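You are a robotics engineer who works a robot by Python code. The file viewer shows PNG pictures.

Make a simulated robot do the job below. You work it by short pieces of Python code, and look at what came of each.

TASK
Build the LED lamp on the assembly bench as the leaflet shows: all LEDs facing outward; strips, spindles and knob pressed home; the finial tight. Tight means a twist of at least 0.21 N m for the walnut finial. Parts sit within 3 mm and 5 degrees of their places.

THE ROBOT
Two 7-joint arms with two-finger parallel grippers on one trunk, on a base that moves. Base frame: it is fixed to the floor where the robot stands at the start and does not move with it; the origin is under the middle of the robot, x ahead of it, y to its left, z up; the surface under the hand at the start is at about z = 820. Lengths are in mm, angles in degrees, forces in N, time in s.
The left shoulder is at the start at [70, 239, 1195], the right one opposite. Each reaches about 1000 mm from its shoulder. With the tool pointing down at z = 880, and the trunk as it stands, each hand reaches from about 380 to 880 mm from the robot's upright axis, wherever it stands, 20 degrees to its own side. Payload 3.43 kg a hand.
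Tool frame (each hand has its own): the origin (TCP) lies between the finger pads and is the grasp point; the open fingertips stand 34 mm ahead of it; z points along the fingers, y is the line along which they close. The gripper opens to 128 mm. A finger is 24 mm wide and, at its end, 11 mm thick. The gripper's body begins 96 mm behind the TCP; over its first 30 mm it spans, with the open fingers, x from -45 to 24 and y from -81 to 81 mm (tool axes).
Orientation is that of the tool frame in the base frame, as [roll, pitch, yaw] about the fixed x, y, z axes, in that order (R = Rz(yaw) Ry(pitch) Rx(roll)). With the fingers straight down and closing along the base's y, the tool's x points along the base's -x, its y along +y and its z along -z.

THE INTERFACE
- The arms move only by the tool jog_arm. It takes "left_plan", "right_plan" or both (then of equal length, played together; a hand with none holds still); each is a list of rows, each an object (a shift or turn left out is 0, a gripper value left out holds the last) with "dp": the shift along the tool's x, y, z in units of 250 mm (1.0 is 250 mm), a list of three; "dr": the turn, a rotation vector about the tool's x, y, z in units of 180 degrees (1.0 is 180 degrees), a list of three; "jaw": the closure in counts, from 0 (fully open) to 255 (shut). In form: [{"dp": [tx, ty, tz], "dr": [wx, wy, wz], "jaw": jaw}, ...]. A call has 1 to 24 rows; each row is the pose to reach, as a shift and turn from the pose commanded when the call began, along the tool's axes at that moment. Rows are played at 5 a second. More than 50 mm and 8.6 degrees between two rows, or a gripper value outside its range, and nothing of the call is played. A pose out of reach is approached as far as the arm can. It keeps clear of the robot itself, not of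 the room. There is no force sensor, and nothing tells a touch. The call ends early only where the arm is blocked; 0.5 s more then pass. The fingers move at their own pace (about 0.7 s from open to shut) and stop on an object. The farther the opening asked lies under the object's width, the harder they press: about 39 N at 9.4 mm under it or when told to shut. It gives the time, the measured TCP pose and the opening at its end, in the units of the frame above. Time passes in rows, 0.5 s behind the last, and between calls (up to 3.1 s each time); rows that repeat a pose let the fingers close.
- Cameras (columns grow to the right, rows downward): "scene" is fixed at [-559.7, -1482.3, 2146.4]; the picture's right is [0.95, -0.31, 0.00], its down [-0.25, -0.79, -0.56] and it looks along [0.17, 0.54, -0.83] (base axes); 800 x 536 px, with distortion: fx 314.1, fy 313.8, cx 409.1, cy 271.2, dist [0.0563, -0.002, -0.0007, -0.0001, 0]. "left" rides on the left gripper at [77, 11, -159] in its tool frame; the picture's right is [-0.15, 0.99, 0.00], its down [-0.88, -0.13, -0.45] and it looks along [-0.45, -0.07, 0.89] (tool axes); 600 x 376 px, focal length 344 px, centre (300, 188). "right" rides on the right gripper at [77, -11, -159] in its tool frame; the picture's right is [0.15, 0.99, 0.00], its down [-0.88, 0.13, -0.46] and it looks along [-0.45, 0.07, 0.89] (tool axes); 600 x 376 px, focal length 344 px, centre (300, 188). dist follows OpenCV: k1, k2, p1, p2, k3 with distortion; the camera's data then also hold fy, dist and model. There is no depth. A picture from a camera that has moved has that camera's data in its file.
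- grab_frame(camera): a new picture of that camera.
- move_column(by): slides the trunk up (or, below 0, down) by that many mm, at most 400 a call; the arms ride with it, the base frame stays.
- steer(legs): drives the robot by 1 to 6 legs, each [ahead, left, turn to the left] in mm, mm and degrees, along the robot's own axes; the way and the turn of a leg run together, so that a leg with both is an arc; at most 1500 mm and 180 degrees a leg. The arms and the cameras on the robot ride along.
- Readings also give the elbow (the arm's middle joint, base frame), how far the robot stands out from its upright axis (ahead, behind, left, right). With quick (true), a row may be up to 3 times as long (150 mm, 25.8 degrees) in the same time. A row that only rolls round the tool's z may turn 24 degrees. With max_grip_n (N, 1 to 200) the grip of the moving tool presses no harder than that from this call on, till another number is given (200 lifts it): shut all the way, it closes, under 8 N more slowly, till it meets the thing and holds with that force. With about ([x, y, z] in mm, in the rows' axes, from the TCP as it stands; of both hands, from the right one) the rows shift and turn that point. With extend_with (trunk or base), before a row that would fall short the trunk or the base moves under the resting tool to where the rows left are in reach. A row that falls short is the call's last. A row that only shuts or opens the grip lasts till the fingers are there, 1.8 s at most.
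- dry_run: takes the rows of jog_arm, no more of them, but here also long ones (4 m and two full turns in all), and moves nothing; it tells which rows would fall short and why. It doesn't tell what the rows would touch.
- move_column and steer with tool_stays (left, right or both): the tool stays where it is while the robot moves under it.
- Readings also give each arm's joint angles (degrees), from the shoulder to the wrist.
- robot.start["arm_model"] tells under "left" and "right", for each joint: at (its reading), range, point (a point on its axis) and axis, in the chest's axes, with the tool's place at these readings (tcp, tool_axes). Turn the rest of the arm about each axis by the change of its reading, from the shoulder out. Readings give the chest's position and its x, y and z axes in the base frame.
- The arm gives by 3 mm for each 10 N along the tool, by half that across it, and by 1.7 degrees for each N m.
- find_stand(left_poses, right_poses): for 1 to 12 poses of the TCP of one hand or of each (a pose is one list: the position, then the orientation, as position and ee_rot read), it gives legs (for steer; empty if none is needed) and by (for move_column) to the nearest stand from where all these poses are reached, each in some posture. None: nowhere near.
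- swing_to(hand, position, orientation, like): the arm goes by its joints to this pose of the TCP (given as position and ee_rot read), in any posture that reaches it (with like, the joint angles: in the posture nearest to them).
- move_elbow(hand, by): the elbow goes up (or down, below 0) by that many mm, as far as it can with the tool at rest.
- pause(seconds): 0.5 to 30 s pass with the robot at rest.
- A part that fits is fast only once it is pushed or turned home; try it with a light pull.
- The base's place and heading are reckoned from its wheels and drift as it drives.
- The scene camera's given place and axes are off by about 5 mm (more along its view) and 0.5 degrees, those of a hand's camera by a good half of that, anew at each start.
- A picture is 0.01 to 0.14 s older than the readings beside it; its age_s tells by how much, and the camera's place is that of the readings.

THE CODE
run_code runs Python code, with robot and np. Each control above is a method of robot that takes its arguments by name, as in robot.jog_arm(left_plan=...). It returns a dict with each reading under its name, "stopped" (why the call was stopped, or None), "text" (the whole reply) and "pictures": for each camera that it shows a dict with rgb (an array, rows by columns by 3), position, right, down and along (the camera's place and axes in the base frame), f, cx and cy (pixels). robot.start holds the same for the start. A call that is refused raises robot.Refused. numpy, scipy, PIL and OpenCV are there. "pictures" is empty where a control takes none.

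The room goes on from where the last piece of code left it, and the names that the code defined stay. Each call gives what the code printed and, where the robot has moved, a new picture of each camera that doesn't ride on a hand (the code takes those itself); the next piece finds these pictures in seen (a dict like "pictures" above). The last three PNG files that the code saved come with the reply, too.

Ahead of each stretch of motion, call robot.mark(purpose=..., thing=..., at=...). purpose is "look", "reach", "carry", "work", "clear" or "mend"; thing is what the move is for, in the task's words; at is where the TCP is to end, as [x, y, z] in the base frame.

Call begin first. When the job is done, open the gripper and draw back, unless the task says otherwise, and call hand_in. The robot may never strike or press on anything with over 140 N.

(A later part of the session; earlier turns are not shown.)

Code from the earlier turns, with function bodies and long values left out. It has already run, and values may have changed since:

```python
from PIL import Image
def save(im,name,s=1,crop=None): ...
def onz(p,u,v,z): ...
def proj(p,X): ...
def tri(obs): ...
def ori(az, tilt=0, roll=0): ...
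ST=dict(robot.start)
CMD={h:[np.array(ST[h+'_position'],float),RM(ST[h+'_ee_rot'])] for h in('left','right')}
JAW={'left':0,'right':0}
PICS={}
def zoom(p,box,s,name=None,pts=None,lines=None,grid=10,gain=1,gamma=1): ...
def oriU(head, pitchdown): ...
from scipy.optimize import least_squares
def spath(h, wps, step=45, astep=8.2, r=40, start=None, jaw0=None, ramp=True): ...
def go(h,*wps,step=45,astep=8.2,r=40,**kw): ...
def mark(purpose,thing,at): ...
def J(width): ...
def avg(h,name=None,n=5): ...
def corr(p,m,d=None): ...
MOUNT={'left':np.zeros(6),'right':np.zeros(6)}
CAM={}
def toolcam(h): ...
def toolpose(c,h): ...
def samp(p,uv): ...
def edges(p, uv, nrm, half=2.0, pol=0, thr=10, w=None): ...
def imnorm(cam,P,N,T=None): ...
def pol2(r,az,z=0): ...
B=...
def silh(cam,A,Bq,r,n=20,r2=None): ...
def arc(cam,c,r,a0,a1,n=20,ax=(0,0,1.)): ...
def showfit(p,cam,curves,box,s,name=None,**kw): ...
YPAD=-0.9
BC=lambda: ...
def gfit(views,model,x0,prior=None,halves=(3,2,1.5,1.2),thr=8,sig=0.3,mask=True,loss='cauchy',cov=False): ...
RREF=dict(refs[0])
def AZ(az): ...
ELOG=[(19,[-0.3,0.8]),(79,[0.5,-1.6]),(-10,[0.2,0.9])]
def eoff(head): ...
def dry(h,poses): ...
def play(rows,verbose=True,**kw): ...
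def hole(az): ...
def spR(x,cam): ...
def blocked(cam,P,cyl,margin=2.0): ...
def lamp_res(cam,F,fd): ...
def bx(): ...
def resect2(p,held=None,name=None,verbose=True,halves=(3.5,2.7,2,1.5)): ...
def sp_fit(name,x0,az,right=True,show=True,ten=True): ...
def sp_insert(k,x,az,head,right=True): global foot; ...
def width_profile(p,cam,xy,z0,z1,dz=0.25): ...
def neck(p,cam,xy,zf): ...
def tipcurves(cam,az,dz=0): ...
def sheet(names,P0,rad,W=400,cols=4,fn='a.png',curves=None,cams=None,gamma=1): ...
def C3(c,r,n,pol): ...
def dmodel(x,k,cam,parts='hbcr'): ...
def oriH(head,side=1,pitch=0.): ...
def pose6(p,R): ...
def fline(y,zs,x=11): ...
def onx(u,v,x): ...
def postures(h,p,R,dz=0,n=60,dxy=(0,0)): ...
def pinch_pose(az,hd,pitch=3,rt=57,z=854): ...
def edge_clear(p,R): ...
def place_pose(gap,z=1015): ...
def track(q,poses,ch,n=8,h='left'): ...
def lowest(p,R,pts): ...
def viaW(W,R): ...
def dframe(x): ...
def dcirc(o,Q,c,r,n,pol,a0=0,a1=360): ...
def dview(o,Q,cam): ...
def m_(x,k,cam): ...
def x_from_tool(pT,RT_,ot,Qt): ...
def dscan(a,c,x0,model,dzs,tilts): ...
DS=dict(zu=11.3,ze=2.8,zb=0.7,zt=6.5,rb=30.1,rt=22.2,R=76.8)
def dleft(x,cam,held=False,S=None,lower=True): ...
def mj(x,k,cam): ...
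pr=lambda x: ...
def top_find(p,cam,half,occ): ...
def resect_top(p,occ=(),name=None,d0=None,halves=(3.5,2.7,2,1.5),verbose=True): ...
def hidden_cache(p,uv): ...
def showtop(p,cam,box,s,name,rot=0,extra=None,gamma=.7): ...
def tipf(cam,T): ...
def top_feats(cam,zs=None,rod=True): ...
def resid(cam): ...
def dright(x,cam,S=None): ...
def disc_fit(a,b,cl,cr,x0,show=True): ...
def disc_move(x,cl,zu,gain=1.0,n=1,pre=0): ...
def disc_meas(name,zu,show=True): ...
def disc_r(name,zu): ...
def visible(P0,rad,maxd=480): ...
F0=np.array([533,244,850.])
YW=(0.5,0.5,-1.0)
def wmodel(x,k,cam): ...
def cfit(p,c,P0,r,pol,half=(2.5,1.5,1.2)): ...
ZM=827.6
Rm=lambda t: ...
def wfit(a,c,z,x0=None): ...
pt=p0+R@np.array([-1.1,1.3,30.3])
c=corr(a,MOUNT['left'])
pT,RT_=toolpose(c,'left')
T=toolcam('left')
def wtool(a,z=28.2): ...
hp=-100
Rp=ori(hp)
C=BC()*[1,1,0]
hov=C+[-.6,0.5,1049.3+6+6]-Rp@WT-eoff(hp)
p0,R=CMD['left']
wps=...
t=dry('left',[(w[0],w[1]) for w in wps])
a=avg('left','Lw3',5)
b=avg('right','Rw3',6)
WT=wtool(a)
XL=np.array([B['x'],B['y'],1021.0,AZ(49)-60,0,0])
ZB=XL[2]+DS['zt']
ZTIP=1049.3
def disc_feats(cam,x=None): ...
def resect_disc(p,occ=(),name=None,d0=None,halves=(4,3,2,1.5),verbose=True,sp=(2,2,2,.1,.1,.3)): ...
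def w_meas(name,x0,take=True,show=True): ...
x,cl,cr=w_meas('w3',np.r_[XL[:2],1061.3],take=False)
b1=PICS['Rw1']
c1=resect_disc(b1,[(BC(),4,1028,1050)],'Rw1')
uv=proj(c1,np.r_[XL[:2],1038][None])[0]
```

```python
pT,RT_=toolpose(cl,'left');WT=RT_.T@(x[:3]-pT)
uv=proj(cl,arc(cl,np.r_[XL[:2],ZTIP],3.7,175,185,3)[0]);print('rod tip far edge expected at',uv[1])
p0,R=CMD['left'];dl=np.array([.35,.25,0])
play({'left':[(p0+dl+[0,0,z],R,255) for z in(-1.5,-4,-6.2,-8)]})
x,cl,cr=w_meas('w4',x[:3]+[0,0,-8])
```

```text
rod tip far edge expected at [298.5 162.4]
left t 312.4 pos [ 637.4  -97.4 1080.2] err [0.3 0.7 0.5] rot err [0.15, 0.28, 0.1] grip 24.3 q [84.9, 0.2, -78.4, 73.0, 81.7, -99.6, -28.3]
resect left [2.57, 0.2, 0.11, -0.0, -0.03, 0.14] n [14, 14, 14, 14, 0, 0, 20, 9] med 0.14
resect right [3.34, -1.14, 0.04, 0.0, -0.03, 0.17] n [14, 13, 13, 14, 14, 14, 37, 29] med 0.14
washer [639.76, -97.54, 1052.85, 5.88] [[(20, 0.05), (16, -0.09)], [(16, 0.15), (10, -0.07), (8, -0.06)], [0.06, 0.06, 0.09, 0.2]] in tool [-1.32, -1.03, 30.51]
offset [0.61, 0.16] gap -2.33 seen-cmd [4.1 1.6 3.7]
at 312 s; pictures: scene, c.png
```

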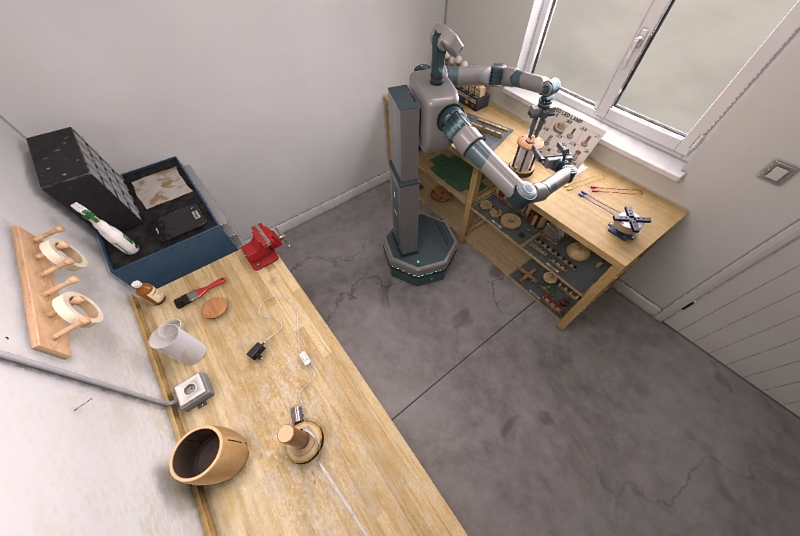

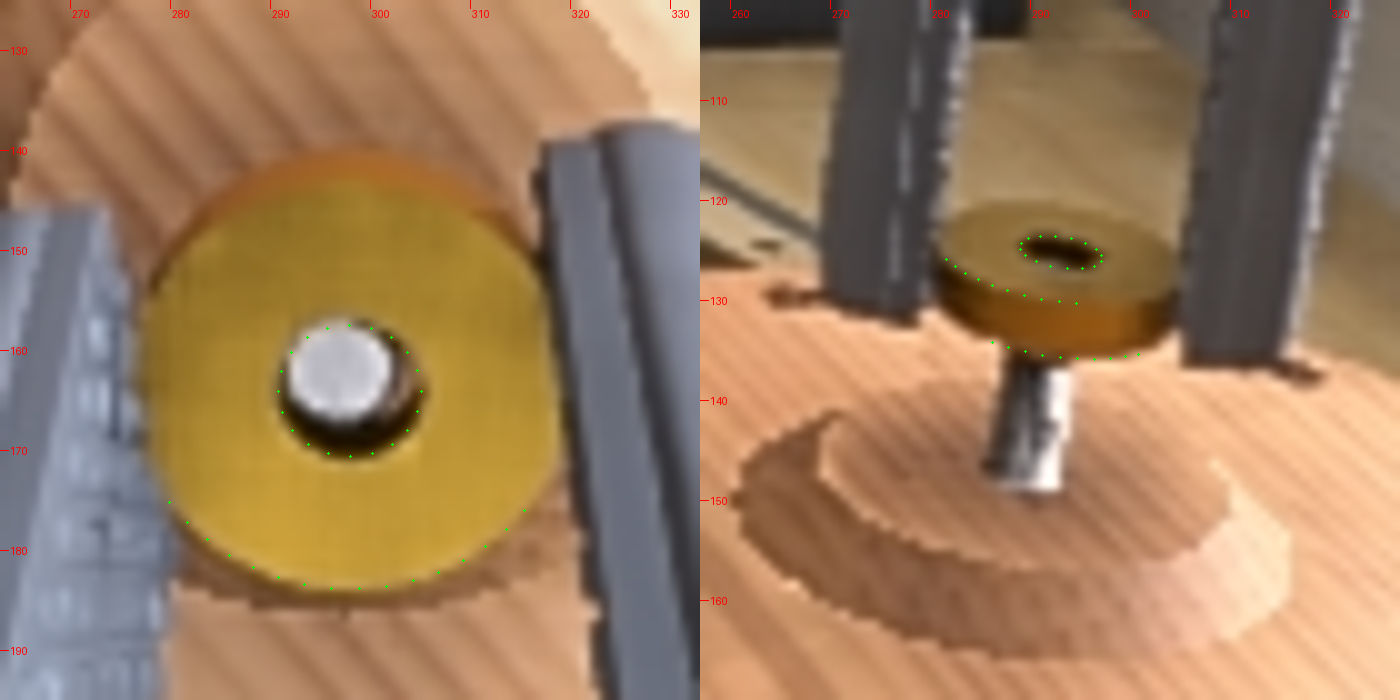

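```python
p0,R=CMD['left'];dl=np.array([-.55,-.1,0])
play({'left':[(p0+dl+[0,0,z],R,255) for z in(-1,-4,-7)]})
x1,cl,cr=w_meas('w5',x[:3]+[0,0,-7])
assert x1[2]<x[2]-5
rest=x1[2]-x1[3]-ZB;p0=CMD['left'][0];dl=-np.r_[x1[:2]-XL[:2],0]*.6
play({'left':[(p0+dl+[0,0,-(rest+.6)*t],R,255) for t in(.3,.62,.87,1)]})
x,cl,cr=w_meas('w6',np.r_[XL[:2],ZB+6]);print('underside over boss',x[2]-x[3]-ZB)
```

```text
left t 313.5 pos [ 636.5  -98.  1072.6] err [-0.   0.2 -0.1] rot err [0.13, 0.18, 0.1] grip 24.3 q [84.2, 0.5, -78.7, 73.6, 81.1, -99.1, -28.0]
resect left [2.87, 1.26, 0.58, -0.01, -0.01, 0.13] n [14, 14, 14, 14, 0, 0, 23, 8] med 0.18
resect right [3.03, -1.22, 0.2, 0.0, -0.05, 0.12] n [14, 11, 11, 14, 14, 14, 38, 28] med 0.15
washer [638.94, -97.65, 1045.14, 5.8] [[(19, -0.4), (16, 0.01)], [(5, 0.42), (10, 0.0), (7, -0.02)], [0.08, 0.08, 0.13, 0.21]] in tool [-1.39, -1.06, 30.47]
offset [-0.21, 0.05] gap -9.97 seen-cmd [3.8 1.7 2.9]
left t 314.7 pos [ 636.6  -99.3 1062.3] err [-0.  -1.1  1.8] rot err [0.23, 0.16, 0.3] grip 24.3 q [83.5, 0.2, -79.1, 73.2, 80.4, -98.5, -28.2]
resect left [2.82, 1.54, 0.33, -0.01, 0.02, 0.22] n [14, 14, 14, 14, 0, 0, 22, 10] med 0.18
resect right [2.87, -0.91, 0.16, -0.01, -0.03, 0.08] n [14, 9, 11, 14, 14, 14, 37, 19] med 0.17
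washer [639.35, -97.8, 1034.05, 5.95] [[(13, -0.42), (16, -0.06)], [(7, 0.2), (6, -0.08), (10, -0.01)], [0.08, 0.08, 0.12, 0.19]] in tool [-1.3, -0.98, 30.38]
offset [0.2, -0.1] gap -21.19 seen-cmd [4.  1.4 4. ]
underside over boss 0.4050996557311919
at 315 s; pictures: scene, c.png
```

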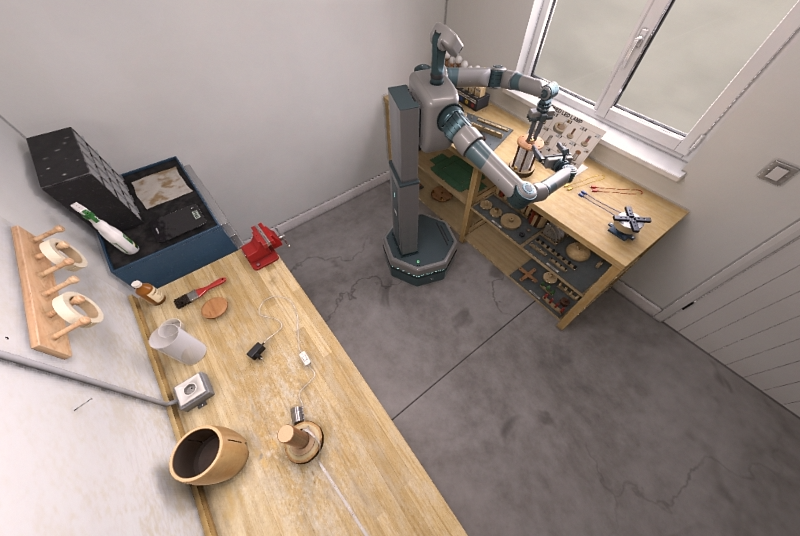

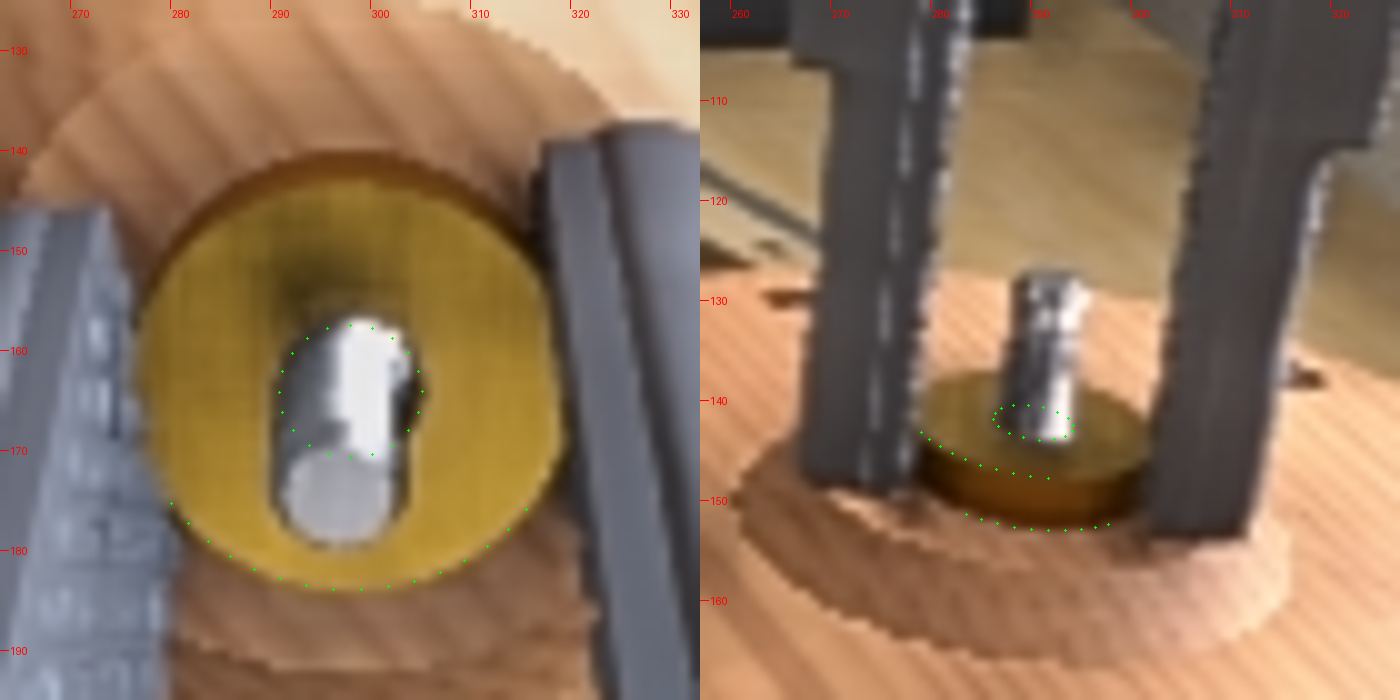

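```python
FN=['Lc1','Lq4c','Lq6c','Lq6d','Lt0'];FC=[corr(PICS[n],MOUNT['left']) for n in FN]
tips={'Lc1':(90,262.3),'Lq4c':(154,247.5),'Lq6c':(559,161)}
print(tri([(FC[FN.index(n)],*uv) for n,uv in tips.items()]+[(RREF,208.9,90)]))
FXY=np.array([535,244,0.]);hf=-8
gf=FXY+[0,0,ZM+7+34]+ori(hf)@np.array([0.9,-YPAD,0])-eoff(hf)*[.4,.4,1];hvf=gf+[0,0,45]
p0,R=CMD['left']
print(dry('left',[(p0+[0,0,35],R),(hvf+[25,-70,110],ori(-25)),(hvf,ori(hf)),(gf,ori(hf)),((600,50,1110),ori(60)),((637,-97,1100),ori(90)),((637,-97,1075),ori(90)),((637,-97,1075),ori(-20)),((637,-97,1075),ori(-130)),((637,-97,1075),ori(-235))]))
RH=oriU(55,4);SPH=hole(229)*[1,1,0]+[0,0,979];gh=SPH-RH[:,2]*26;preh=gh-RH[:,2]*42*[1,1,0];print(gh,preh,RH.round(2))
print(dry('right',[(preh+[-2,-12,45],RH),(preh,RH),(gh,RH)]))
track(np.array(ST['right_joint angles']),[(preh,RH),(gh,RH)],np.array(ST['chest position']),8,'right');print(ELOG)
```

```text
(array([533.9, 242.9, 872.7]), [1.0400861357732845, 1.4213514602229937, 1.545850547827752, 2.485039300806358])
every row is in reach
[ 583.9 -165.2  980.8] [ 559.8 -199.5  980.8] [[ 0.   0.8  0.6]
 [ 0.1 -0.6  0.8]
 [ 1.   0.  -0.1]]
every row is in reach
[ 560. -200.  981.] [  17.   59.  -46.  112.  -15.   14. -114.] elbow [ 165. -595. 1072.] wrist [ 425. -392.  997.] margin 32 err 0.0
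[ 584. -165.  981.] [  24.   55.  -52.  110.  -17.   10. -112.] elbow [ 200. -577. 1062.] wrist [ 449. -358.  997.] margin 32 err 0.0
[(19, [-0.3, 0.8]), (79, [0.5, -1.6]), (-10, [0.2, 0.9]), (-41, [0.0, 0.3]), (-101, [2.5, 1.2]), (-161, [3.1, -1.3]), (-221, [2.1, -2.7]), (48.6, [0.0, -0.3]), (92, [1.4, -2.6]), (-11, [0.2, 0.7]), (-71, [2.0, 2.5]), (-131, [3.8, 1.0]), (-180, [3.6, -0.6])]
at 315 s; pictures: scene
```

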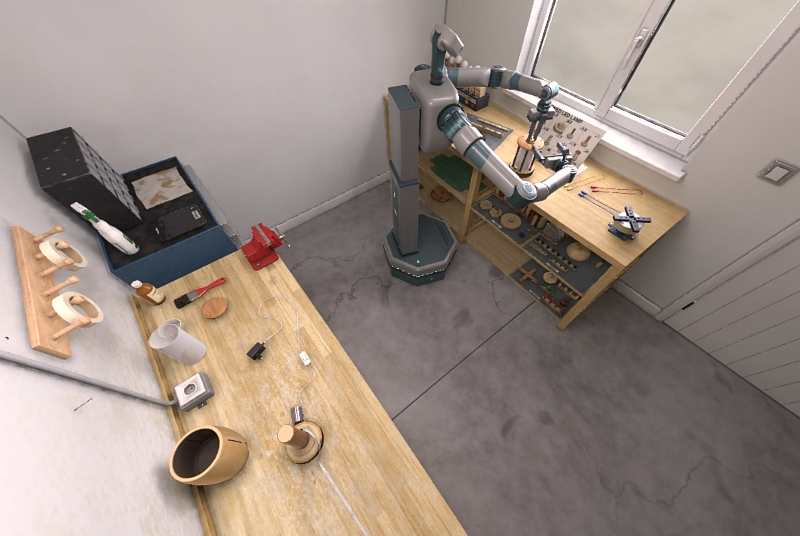

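```python
ELOG.append((-100,[3.4,1.4]));FXY=np.array([533.9,243,0.])
gf=FXY+[0,0,ZM+7+34]+ori(hf)@np.array([0.9,-YPAD,0])-eoff(hf)*[.4,.4,1];hvf=gf+[0,0,48]
RH=oriU(102,4);SPH=hole(289)*[1,1,0]+[0,0,979];gh=SPH-RH[:,2]*26;preh=gh-RH[:,2]*42*[1,1,0]
t=dry('right',[(preh+[0,-16,50],RH),(preh,RH),(gh,RH)]);print(t);assert 'every row' in t
track(np.array(ST['right_joint angles']),[(preh,RH),(gh,RH)],np.array(ST['chest position']),8,'right')
p0,R=CMD['left'];p1=p0+[0,0,.6]
rl=spath('left',[(p1+[0,0,34],R,J(36),18),((610,40,1098),ori(-65),J(42),45),(hvf+[12,-45,70],ori(-15),J(44),45),(hvf,ori(hf),J(44),22)],r=25,start=(p1,R),jaw0=J(34))
rr=spath('right',[(preh+[-8,-18,55],oriU(97,4),J(50),13),(preh,RH,J(30),11)],r=25)
rr=[(CMD['right'][0],CMD['right'][1],JAW['right'])]*2+rr
print(len(rl),len(rr));C=BC()*[1,1,0]
print([(int(min(np.hypot(*(p+R_@[0,s_*128*(1-j/255)/2,34]-C)[:2]) for s_ in(-1,1))),int(p[2])) for p,R_,j in rr])
mark('clear','brass washer',p1+[0,0,34]);play({'left':[(p1,R,J(34))]*2},verbose=False)
mark('reach','walnut finial',gf);play({'left':rl,'right':rr})
a=avg('left','Lf1',5);b=avg('right','Rf1',6);save(a,'a.png',2);save(b,'b.png',2)
```

```text
every row is in reach
[ 673. -222.  981.] [  58.   31.  -65.   36.  -28.   98. -108.] elbow [ 403. -438. 1109.] wrist [ 722. -452.  997.] margin 17 err 0.0
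[ 664. -181.  981.] [  56.   32.  -65.   46.  -28.   90. -105.] elbow [ 393. -445. 1100.] wrist [ 713. -411.  997.] margin 19 err 0.0
17 15
[(156, 1094), (156, 1094), (152, 1089), (144, 1080), (137, 1072), (130, 1063), (123, 1054), (118, 1045), (113, 1035), (109, 1025), (105, 1015), (102, 1005), (99, 995), (96, 985), (95, 980)]
left t 320.4 pos [532.9 243.6 915.6] err [-0.2 -0.1  0.8] rot err [0.13, 0.18, -0.0] grip 43.3 q [67.1, 47.7, -82.9, 113.4, 72.0, -87.0, 57.1]
right t 320.4 pos [ 671.9 -222.2  981.8] err [-1.2 -0.   1. ] rot err [-0.04, -0.27, -0.09] grip 30.0 q [57.5, 32.2, -64.0, 38.9, -29.2, 96.7, -107.6]
at 320 s; pictures: scene, a.png, b.png
```

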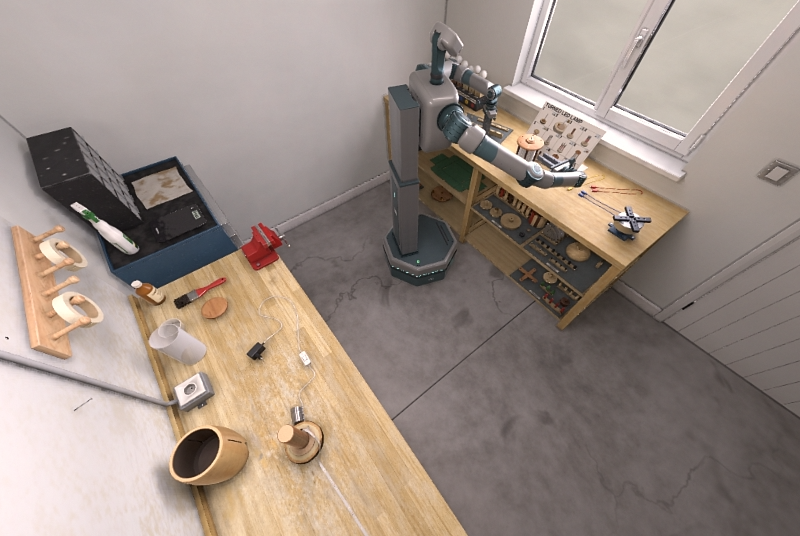

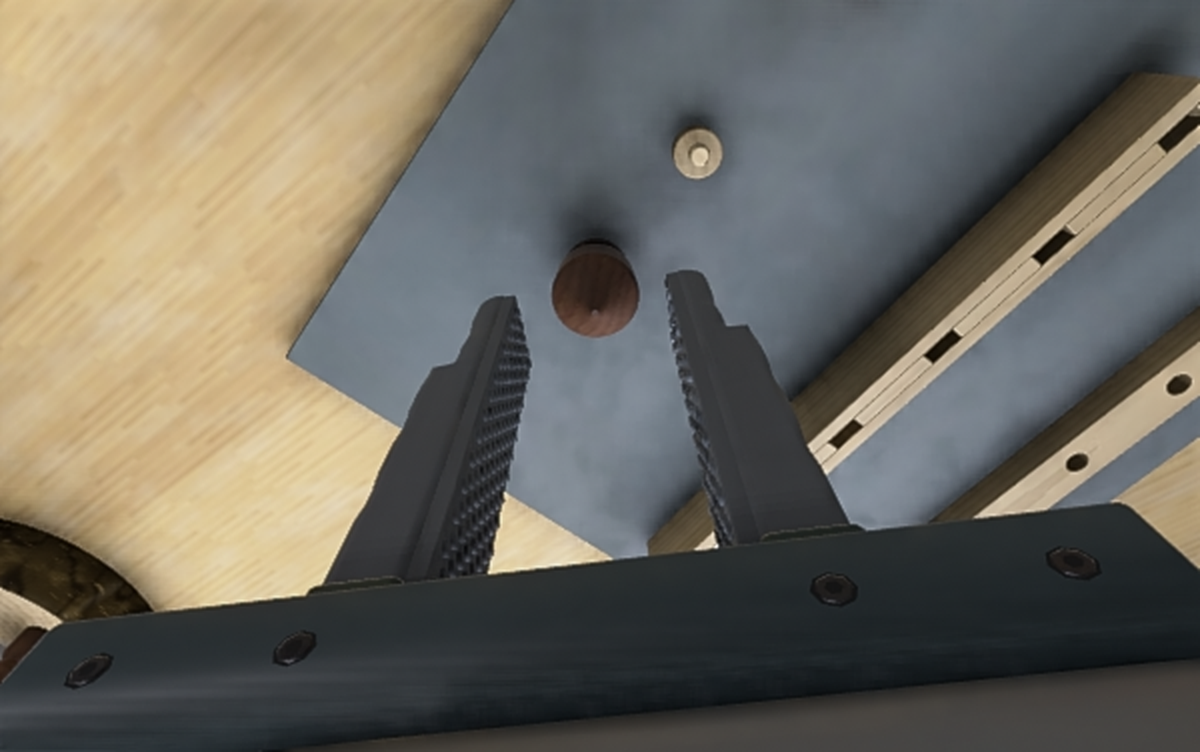

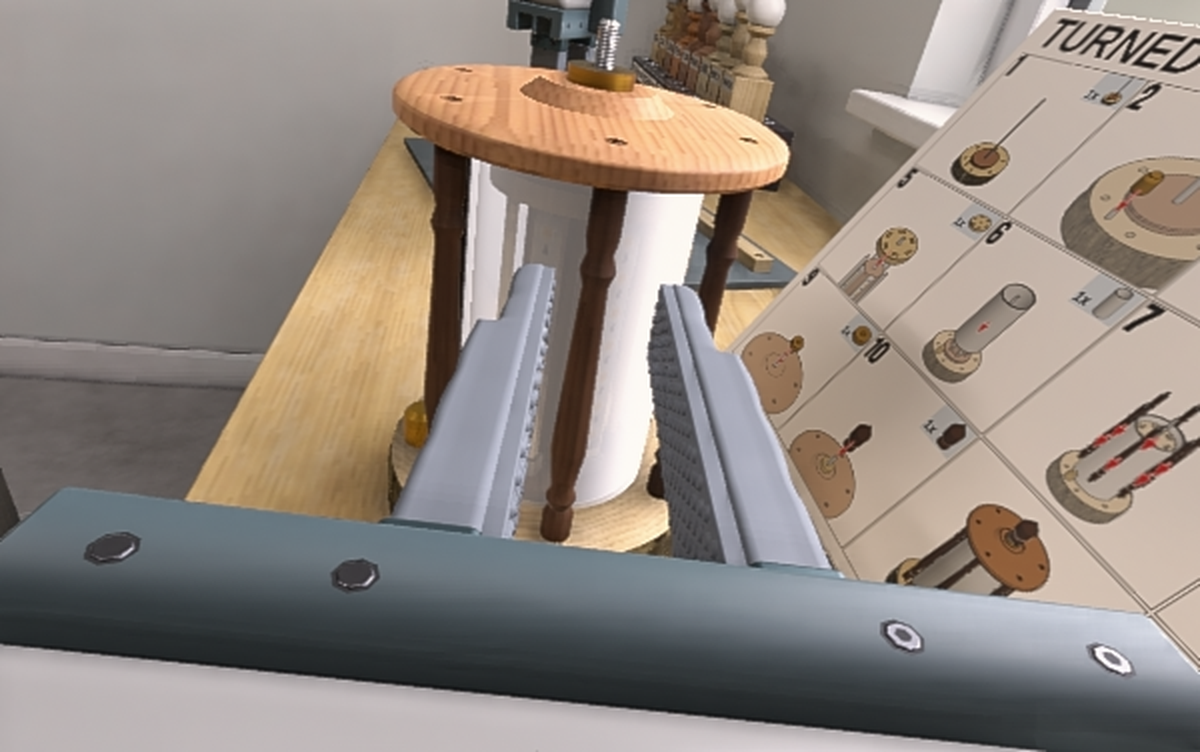

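```python
TR=toolcam('right')
def pad_centre(p,Tc):
    w=p['grip']/2;out=[]
    def mm(x,k,cam):
        o=[]
        for s_,y in((-1,x[0]),(1,x[1])):
            P=np.array([[x_,y,34.0] for x_ in (10.5,)]);zs=np.linspace(-30,30,14);P=np.c_[np.full(14,10.5),np.full(14,y),zs];o.append((P,np.tile([0,-s_,0.],(14,1)),np.tile([0,0,1.],(14,1)),0))
        return o
    return mm
zoom(b,(240,95,370,215),8,'b.png',gamma=.8,lines=[proj(TR,np.array([[10.5,y,34],[10.5,y,-40]])) for y in(-15,15)])
cr=corr(b,MOUNT['right']);pR,RR_=toolpose(cr,'right')
cr2=resect_disc(b,[(BC(),13.5,1028,1034),(BC(),4,1028,1050)],'Rf1');pR2,RR2=toolpose(cr2,'right')
S0=hole(289)*[1,1,0]
xs,info=gfit([(b,cr2)],lambda x,k,cam:[(*s_,1) for s_ in silh(cam,np.r_[x[:2],991],np.r_[x[:2],1003],5.72,8)]+[(*s_,1) for s_ in silh(cam,np.r_[x[:2],854],np.r_[x[:2],865],6.5,6)],S0[:2],prior=lambda x:[(x[1]-S0[1])*2],halves=(3,2,1.5),thr=8,mask=False)
print('spindle',xs,S0,info,'in tool',(RR2.T@(np.r_[xs,983]-pR2)).round(2),pR2,CMD['right'][0])
c=corr(a,MOUNT['left']);pT,RT_=toolpose(c,'left')
zoom(a,(265,108,330,178),12,'a.png',gamma=.55)
```

```text
resect right [2.78, -1.67, -1.55, -0.05, -0.02, 0.11] n [14, 9, 0, 14, 14, 14, 38, 22] med 0.17
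spindle [ 659.8 -156.1] [ 659.  -155.8    0. ] [[(8, -0.1), (8, -0.16), (6, -0.15), (6, -0.02)]] in tool [ 6.1  0.3 68.5] [ 674.1 -223.3  981.8] [ 673.1 -222.2  980.8]
at 320 s; pictures: b.png, a.png
```

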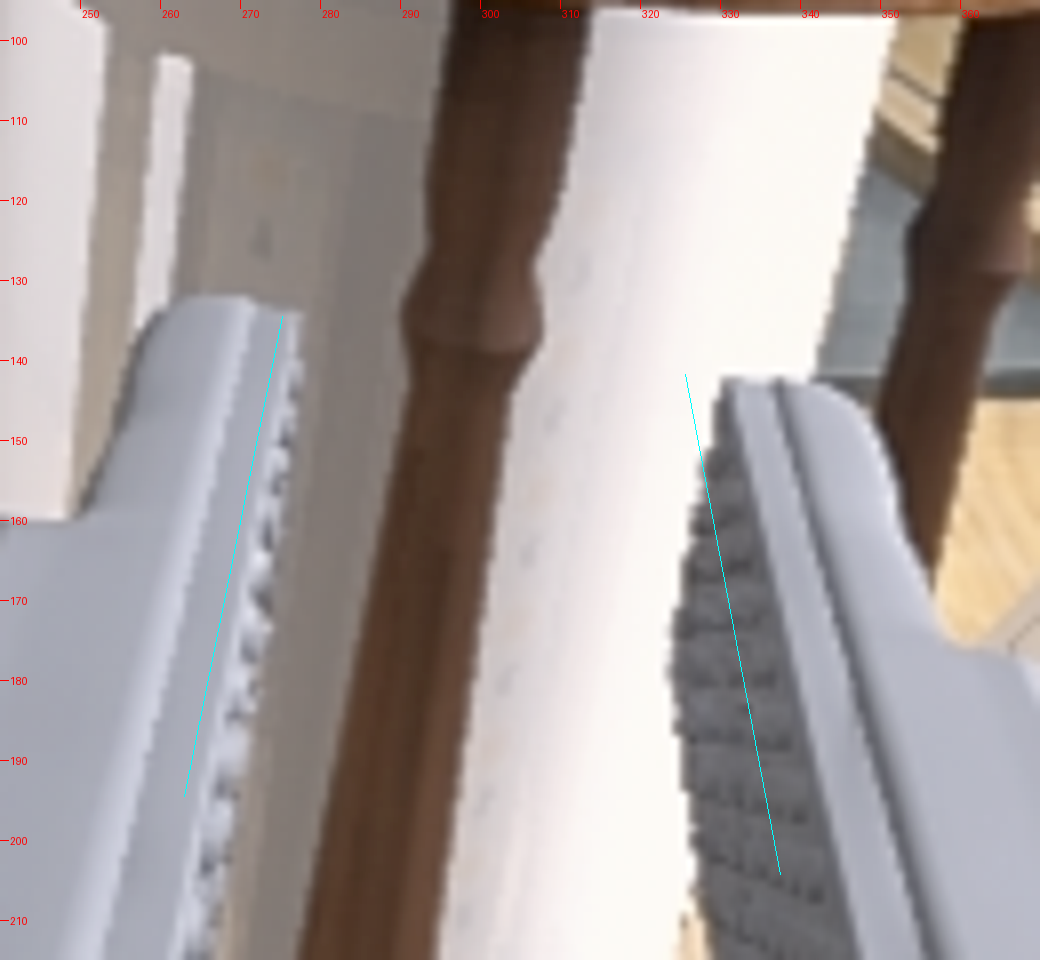

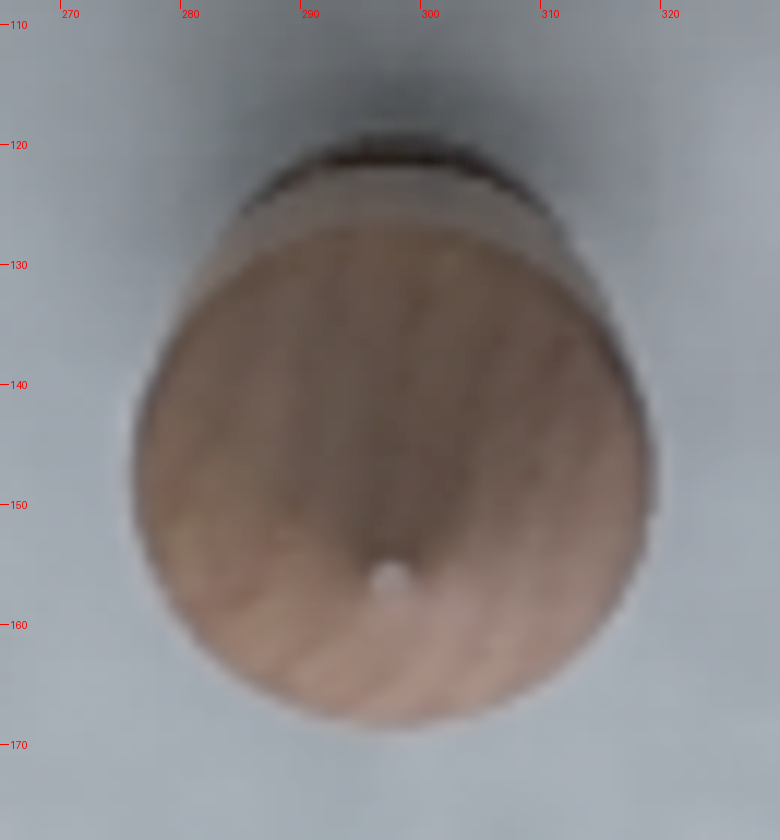

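```python
FN=['Lf1','Lc1','Lq4c','Lq6c'];FC=[corr(PICS[n],MOUNT['left']) for n in FN]
RW=(1.0,0,-1.0)
def fmodel(x,k,cam):
    c_=np.array([x[0]+(x[6+2*k-2] if k else 0),x[1]+(x[7+2*k-2] if k else 0),0])
    m=[(*arc(cam,c_+[0,0,x[2]],x[3],*((75,285) if k!=1 else (95,135)),30),1),(*arc(cam,c_+[0,0,ZM+.3],x[4],-50,50,14),1)]
    if k: m+=[(*s_,1) for s_ in silh(cam,c_+[0,0,844],c_+[0,0,854],x[5],6,x[3])]
    return m
x0=np.r_[onz(FC[0],297.7,147.5,857)[:2],857,14.5,12,14,np.zeros(6)]
for k in(1,2,3): x0[4+2*k:6+2*k]=onz(FC[k],*tips[FN[k]],872)[:2]-x0[:2]
xf,info=gfit([(PICS[n],c_) for n,c_ in zip(FN,FC)],fmodel,x0,prior=lambda x:x[6:]/2,halves=(3,2,1.5,1.2),thr=5,cov=True,mask=False,loss='soft_l1');print(xf.round(2).tolist(),info)
print('tip',onz(c,297.6,156.5,872),onz(c,297.6,156.5,870))
sheet(FN,F0,30,W=380,fn='a.png',curves=lambda n,c:fmodel(xf,FN.index(n),c),gamma=.6)
print('in tool',RT_.T@(np.r_[xf[:3]]-pT),pT,CMD['left'][0])
```

```text
[533.49, 241.62, 857.34, 14.66, 11.97, 13.88, 1.44, -1.43, -1.4, -0.24, -1.33, -0.01] [[(30, 0.02), (14, 0.0)], [(30, 0.0), (14, 0.05), (6, 0.15), (6, -0.04)], [(30, -0.05), (14, -0.05), (6, -0.03), (6, 0.0)], [(28, 0.01), (14, -0.05), (6, -0.04), (6, -0.02)], [0.14, 0.07, 0.26, 0.05, 0.16, 0.1, 0.17, 0.21, 0.23, 0.17, 0.26, 0.15]]
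tip [533.4 241.6 872. ] [534.2 241.3 870. ]
in tool [-2.2 -1.4 59.3] [531.9 243.2 916.6] [533.1 243.7 914.8]
at 320 s; pictures: a.png
```

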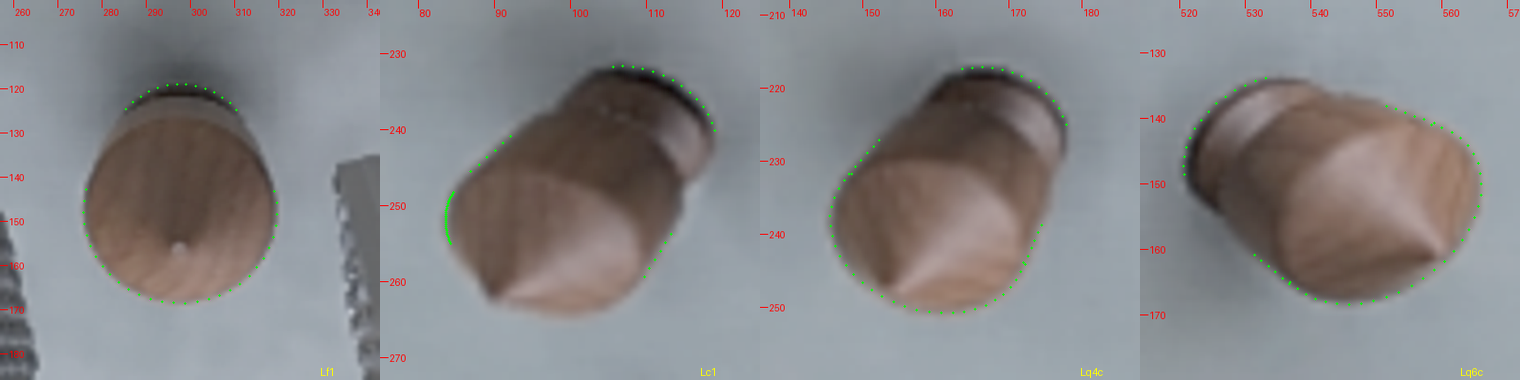

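```python
p0,R=CMD['left'];pl_=p0+R@np.array([-.6,-.5,46.0])
pr0,Rr0=CMD['right'];RH=oriU(102,0);YR=2.4
target=np.r_[xs,983]-RH@np.array([0,YR,25.5]);pr_=pr0+(target-pR2);print(pl_,pr_)
rl=spath('left',[(pl_,R,J(40),13)]);rr=spath('right',[(pr_,RH,J(26),12)])
print(len(rl),len(rr));play({'left':rl,'right':rr})
a=avg('left','Lf2',4);b=avg('right','Rf2',6)
cr2=resect_disc(b,[(BC(),13.5,1028,1034),(BC(),4,1028,1050)],'Rf2');pR2,RR2=toolpose(cr2,'right')
xs,info=gfit([(b,cr2)],lambda x,k,cam:[(*s_,1) for s_ in silh(cam,np.r_[x[:2],991],np.r_[x[:2],1003],5.72,8)],xs,prior=lambda x:[(x[1]-S0[1])*2],halves=(3,2,1.5),thr=8,mask=False)
print('spindle',xs,info,'in tool',(RR2.T@(np.r_[xs,997]-pR2)).round(2))
save(b,'b.png',2);zoom(a,(240,120,360,220),8,'a.png',gamma=.6)
```

```text
[533.6 243.1 868.8] [ 661.9 -180.4  982. ]
5 5
left t 322.1 pos [532.7 243.7 868.1] err [-0.9  0.6 -0.7] rot err [-0.0, 0.0, 0.1] grip 40.2 q [63.0, 46.6, -84.3, 110.1, 67.7, -83.2, 55.8]
right t 322.1 pos [ 661.  -179.5  983.5] err [-0.9  0.9  1.5] rot err [0.28, -0.1, 0.1] grip 27.0 q [54.1, 31.7, -62.1, 45.9, -27.0, 91.8, -106.1]
resect right [2.36, -1.15, 0.67, -0.01, -0.1, 0.09] n [14, 12, 0, 14, 14, 14, 37, 22] med 0.19
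spindle [ 660.2 -158.7] [[(8, -0.04), (8, -0.06)]] in tool [13.7  2.9 22.7]
at 322 s; pictures: scene, b.png, a.png
```

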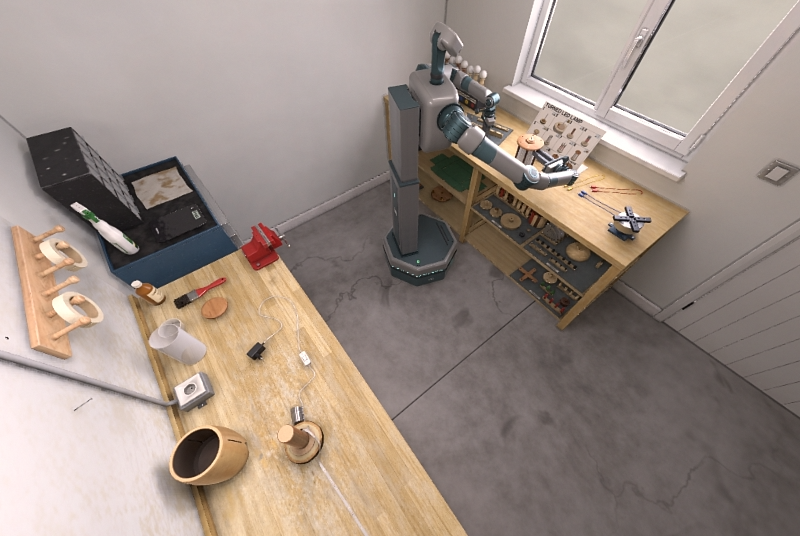

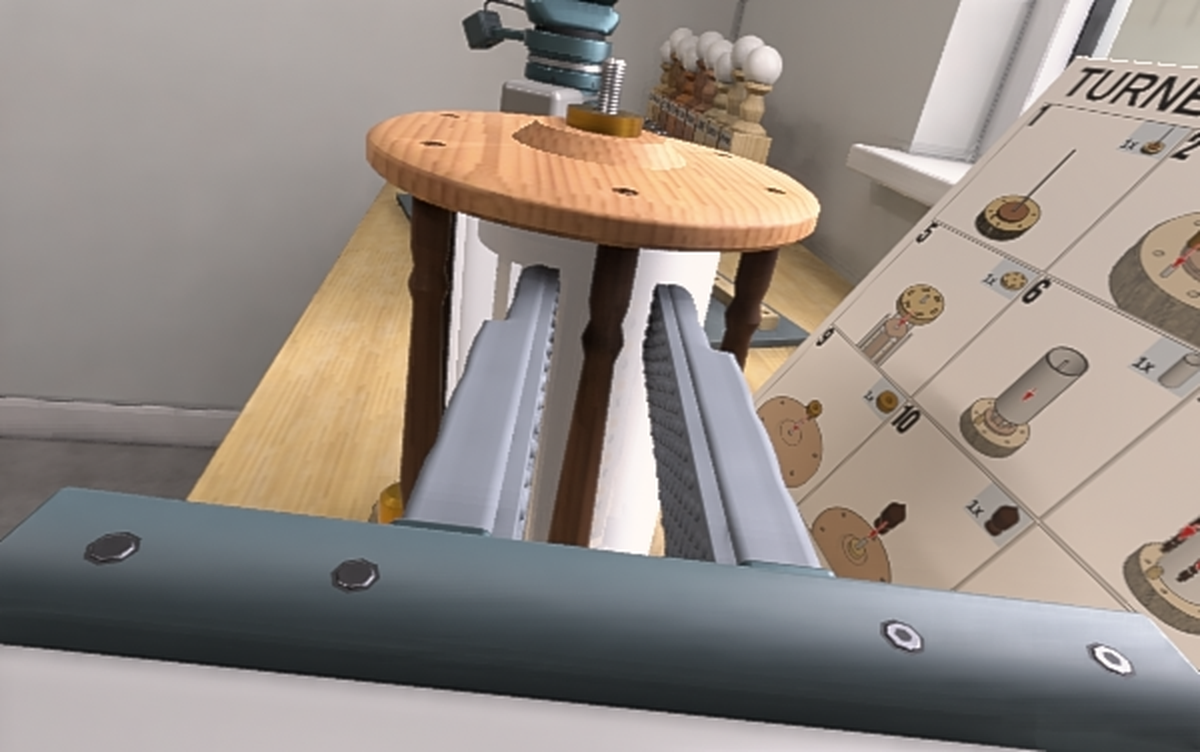

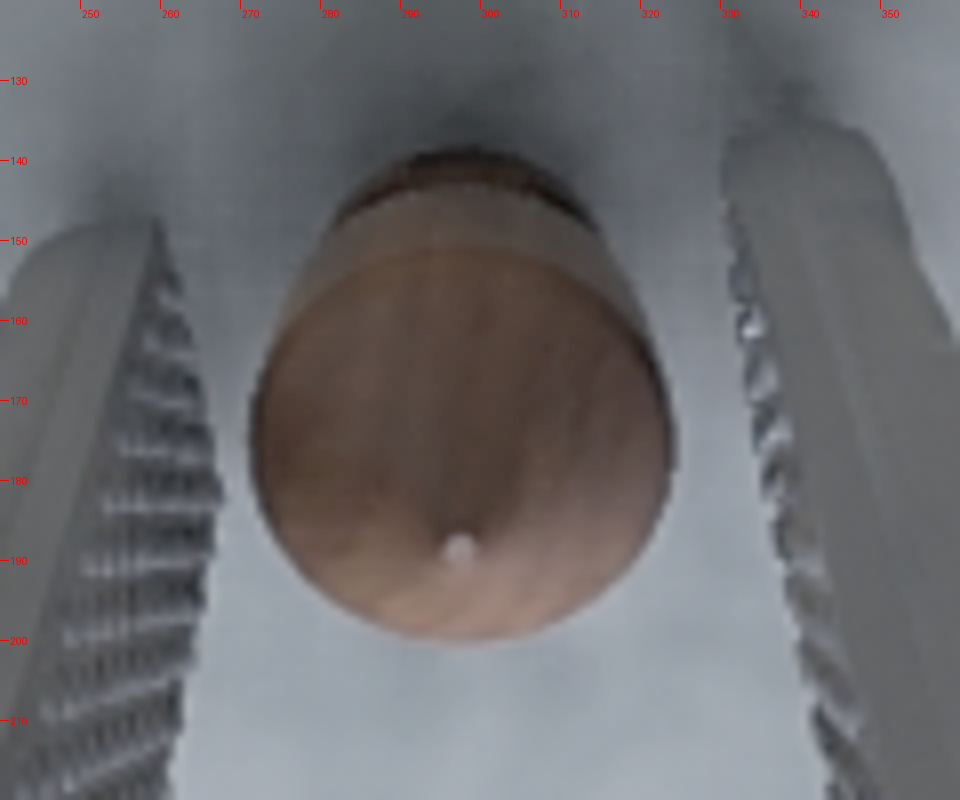

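```python
pr_,Rr_=CMD['right'];pr_=pr_+Rr_@np.array([0,.5,0]);pl_,R=CMD['left']
r=play({'left':[(pl_,R,255)]*4,'right':[(pr_,Rr_,255)]*4},max_grip_n=16)
print(r['text'][:900])
a=avg('left','Lf3',5);b=avg('right','Rf3',6)
def ftool(a,x0=(-1.6,-.9,13.3),show=False):
    Qd=np.diag([1,-1,-1.])
    def mm(x,k,cam):
        ax=np.array([x[3],x[4],-1.]);ax/=np.linalg.norm(ax);S=np.array(x[:3])
        return [(*arc(cam,S,14.66,125,235,24,ax),0),(*arc(cam,S-ax*29.4,11.97,-45,45,14,ax),0),(*arc(cam,S+ax*14.3,1.0,0,330,8,ax),-1)]
    x,info=gfit([(a,T)],mm,np.r_[x0,0,0],prior=lambda x:[(x[2]-x0[2])*2,x[3]*30,x[4]*30],halves=(3,2,1.5,1.2),thr=5,mask=False,cov=True);print('finial in tool',x.round(3).tolist(),info)
    if show: showfit(a,T,mm(x,0,T),(250,125,350,215),9,'a.png',gamma=.6)
    return x
xt=ftool(a,show=True);save(b,'b.png',2)
```

```text
left t 323.9 pos [532.8 242.6 869. ] err [-0.8 -0.5  0.2] rot err [0.01, 0.1, 0.1] grip 28.3 q [63.1, 46.5, -84.2, 109.9, 67.9, -83.3, 55.8]
right t 323.9 pos [ 661.7 -178.8  980.9] err [-0.6  1.5 -1.1] rot err [0.4, 0.02, -0.3] grip 11.5 q [53.8, 31.9, -61.9, 46.4, -26.8, 91.2, -106.0]
time: 323.9
left_position: [532.8, 242.6, 869.0]
left_ee_rot: [-180.0, -0.1, 172.1]
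left_grip_width: 28.3
left_joint angles: [63.1, 46.5, -84.2, 109.9, 67.9, -83.3, 55.8]
left_elbow: [354.1, 525.7, 1159.1]
right_position: [661.7, -178.8, 980.9]
right_ee_rot: [9.4, -89.6, -87.7]
right_grip_width: 11.5
right_joint angles: [53.8, 31.9, -61.9, 46.4, -26.8, 91.2, -106.0]
right_elbow: [383.7, -440.0, 1089.9]
left joints allow a turn about the tool's z of: [230.0, -120.0]
right joints allow a turn about the tool's z of: [300.0, -70.0]
trunk travel left (down, up): [-779.0, 161.0]
robot x, y, heading: [-0.9, 3.0, 0.0]
stands out: [764.0, 299.0, 601.0, 522.0]
chest position: [5.5, 1.4, 1300.2]
chest axes: [[1.0, 0.0001, -0.0044], [-0.0001, 1.0, -0.0001], [0.0044, 0.0001, 1.0]]
finial in tool [-0.595, -0.963, 12.132, 0.002, -0.004] [[(23, -0.01), (10, -0.03), (7, 0.06)], [0.32, 0.08, 0.59, 0.0, 0.01]]
at 324 s; pictures: scene, a.png, b.png
```

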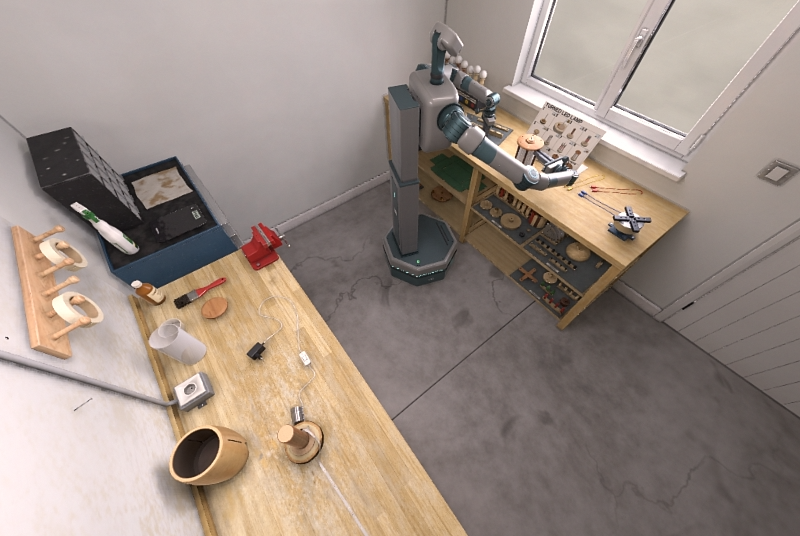

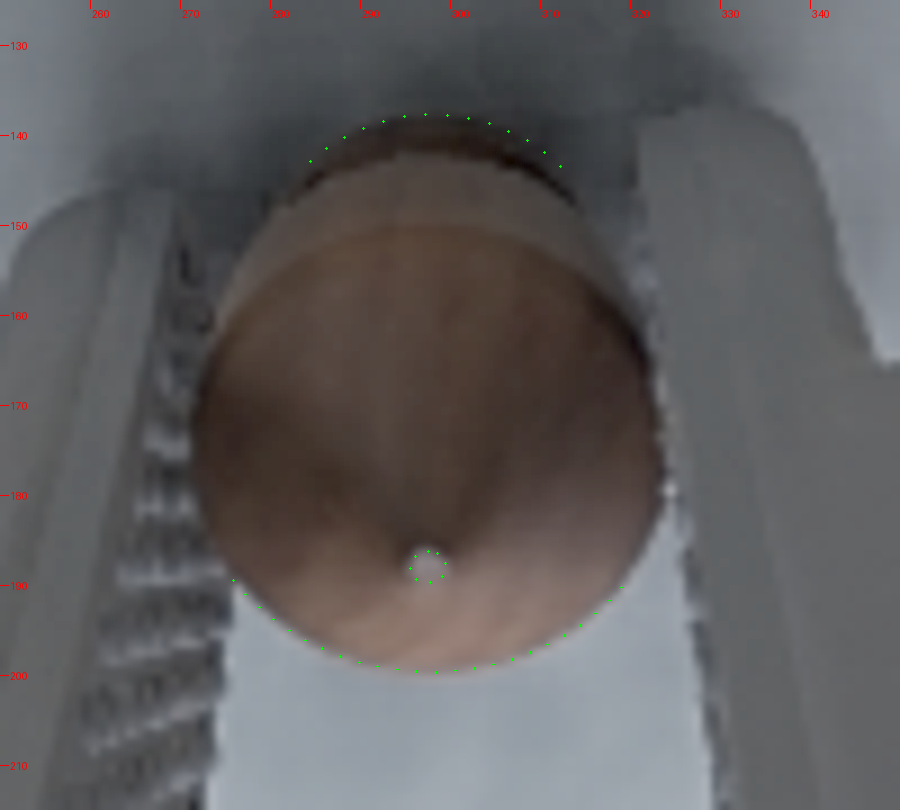

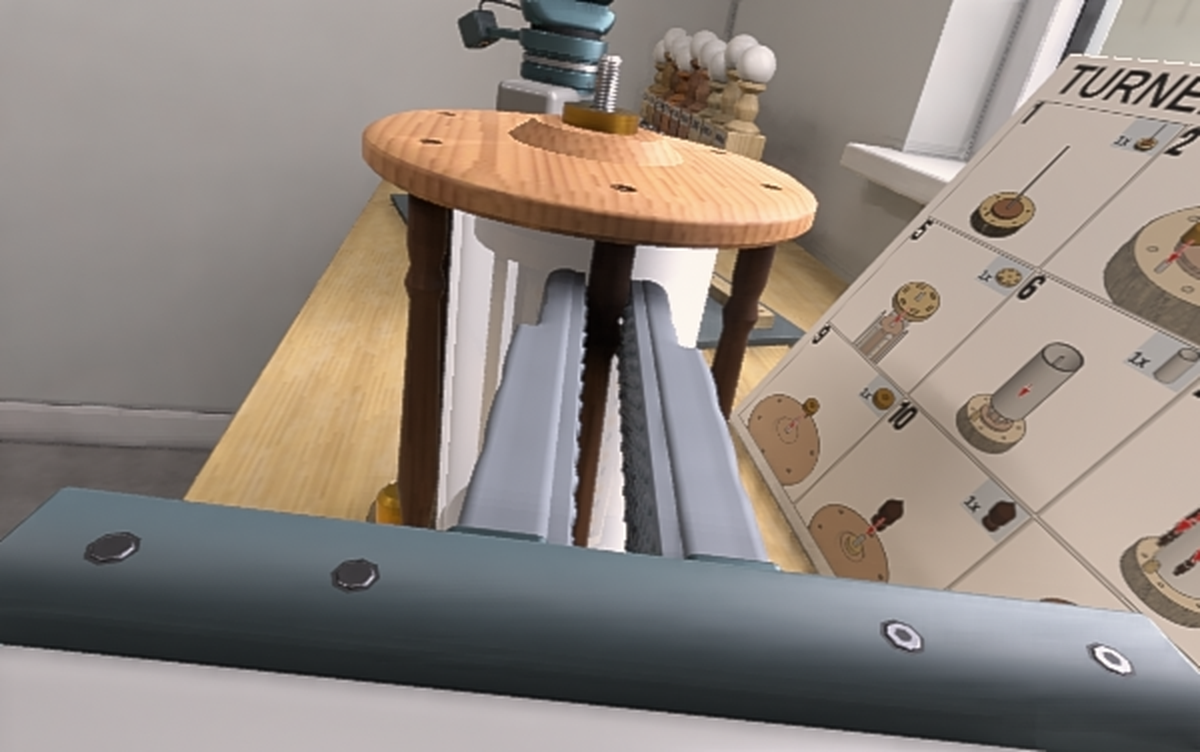

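```python
FT=np.array([xt[0]-.3,xt[1],42.2]);h0=90;Rp=ori(h0);C=np.r_[XL[:2],0]
hov=C+[0,0,ZTIP+5]-Rp@FT-eoff(h0)-[0,0,.6]
p0,R=CMD['left']
wps=[(p0+[0,0,25],R,255,14),(p0+[18,-70,150],ori(25),255,40),(np.r_[hov[:2]+[-25,115],1112],ori(72),255,45),(hov+[-3,14,15],Rp,255,30),(hov,Rp,255,12)]
t=dry('left',[(w[0],w[1]) for w in wps]);print(t);assert 'every row' in t
mark('carry','walnut finial',hov-[0,0,6]);go('left',*wps,r=50)
a=avg('left','Lf4',5);b=avg('right','Rf4',6);save(a,'a.png',2);zoom(b,(250,0,360,90),10,'b.png',gamma=.7);xt=ftool(a,(-.8,-.95,12.5))
```

```text
every row is in reach
left t 328.8 pos [ 634.9  -96.8 1094.9] err [-2.5 -0.2  0.8] rot err [-0.1, 0.0, -0.2] grip 28.3 q [88.0, 0.8, -81.2, 73.9, 85.4, -97.6, 162.5]
finial in tool [-0.903, -1.059, 12.754, -0.002, -0.001] [[(24, 0.05), (11, 0.06), (5, 0.1)], [0.26, 0.09, 0.46, 0.0, 0.0]]
at 329 s; pictures: scene, a.png, b.png
```

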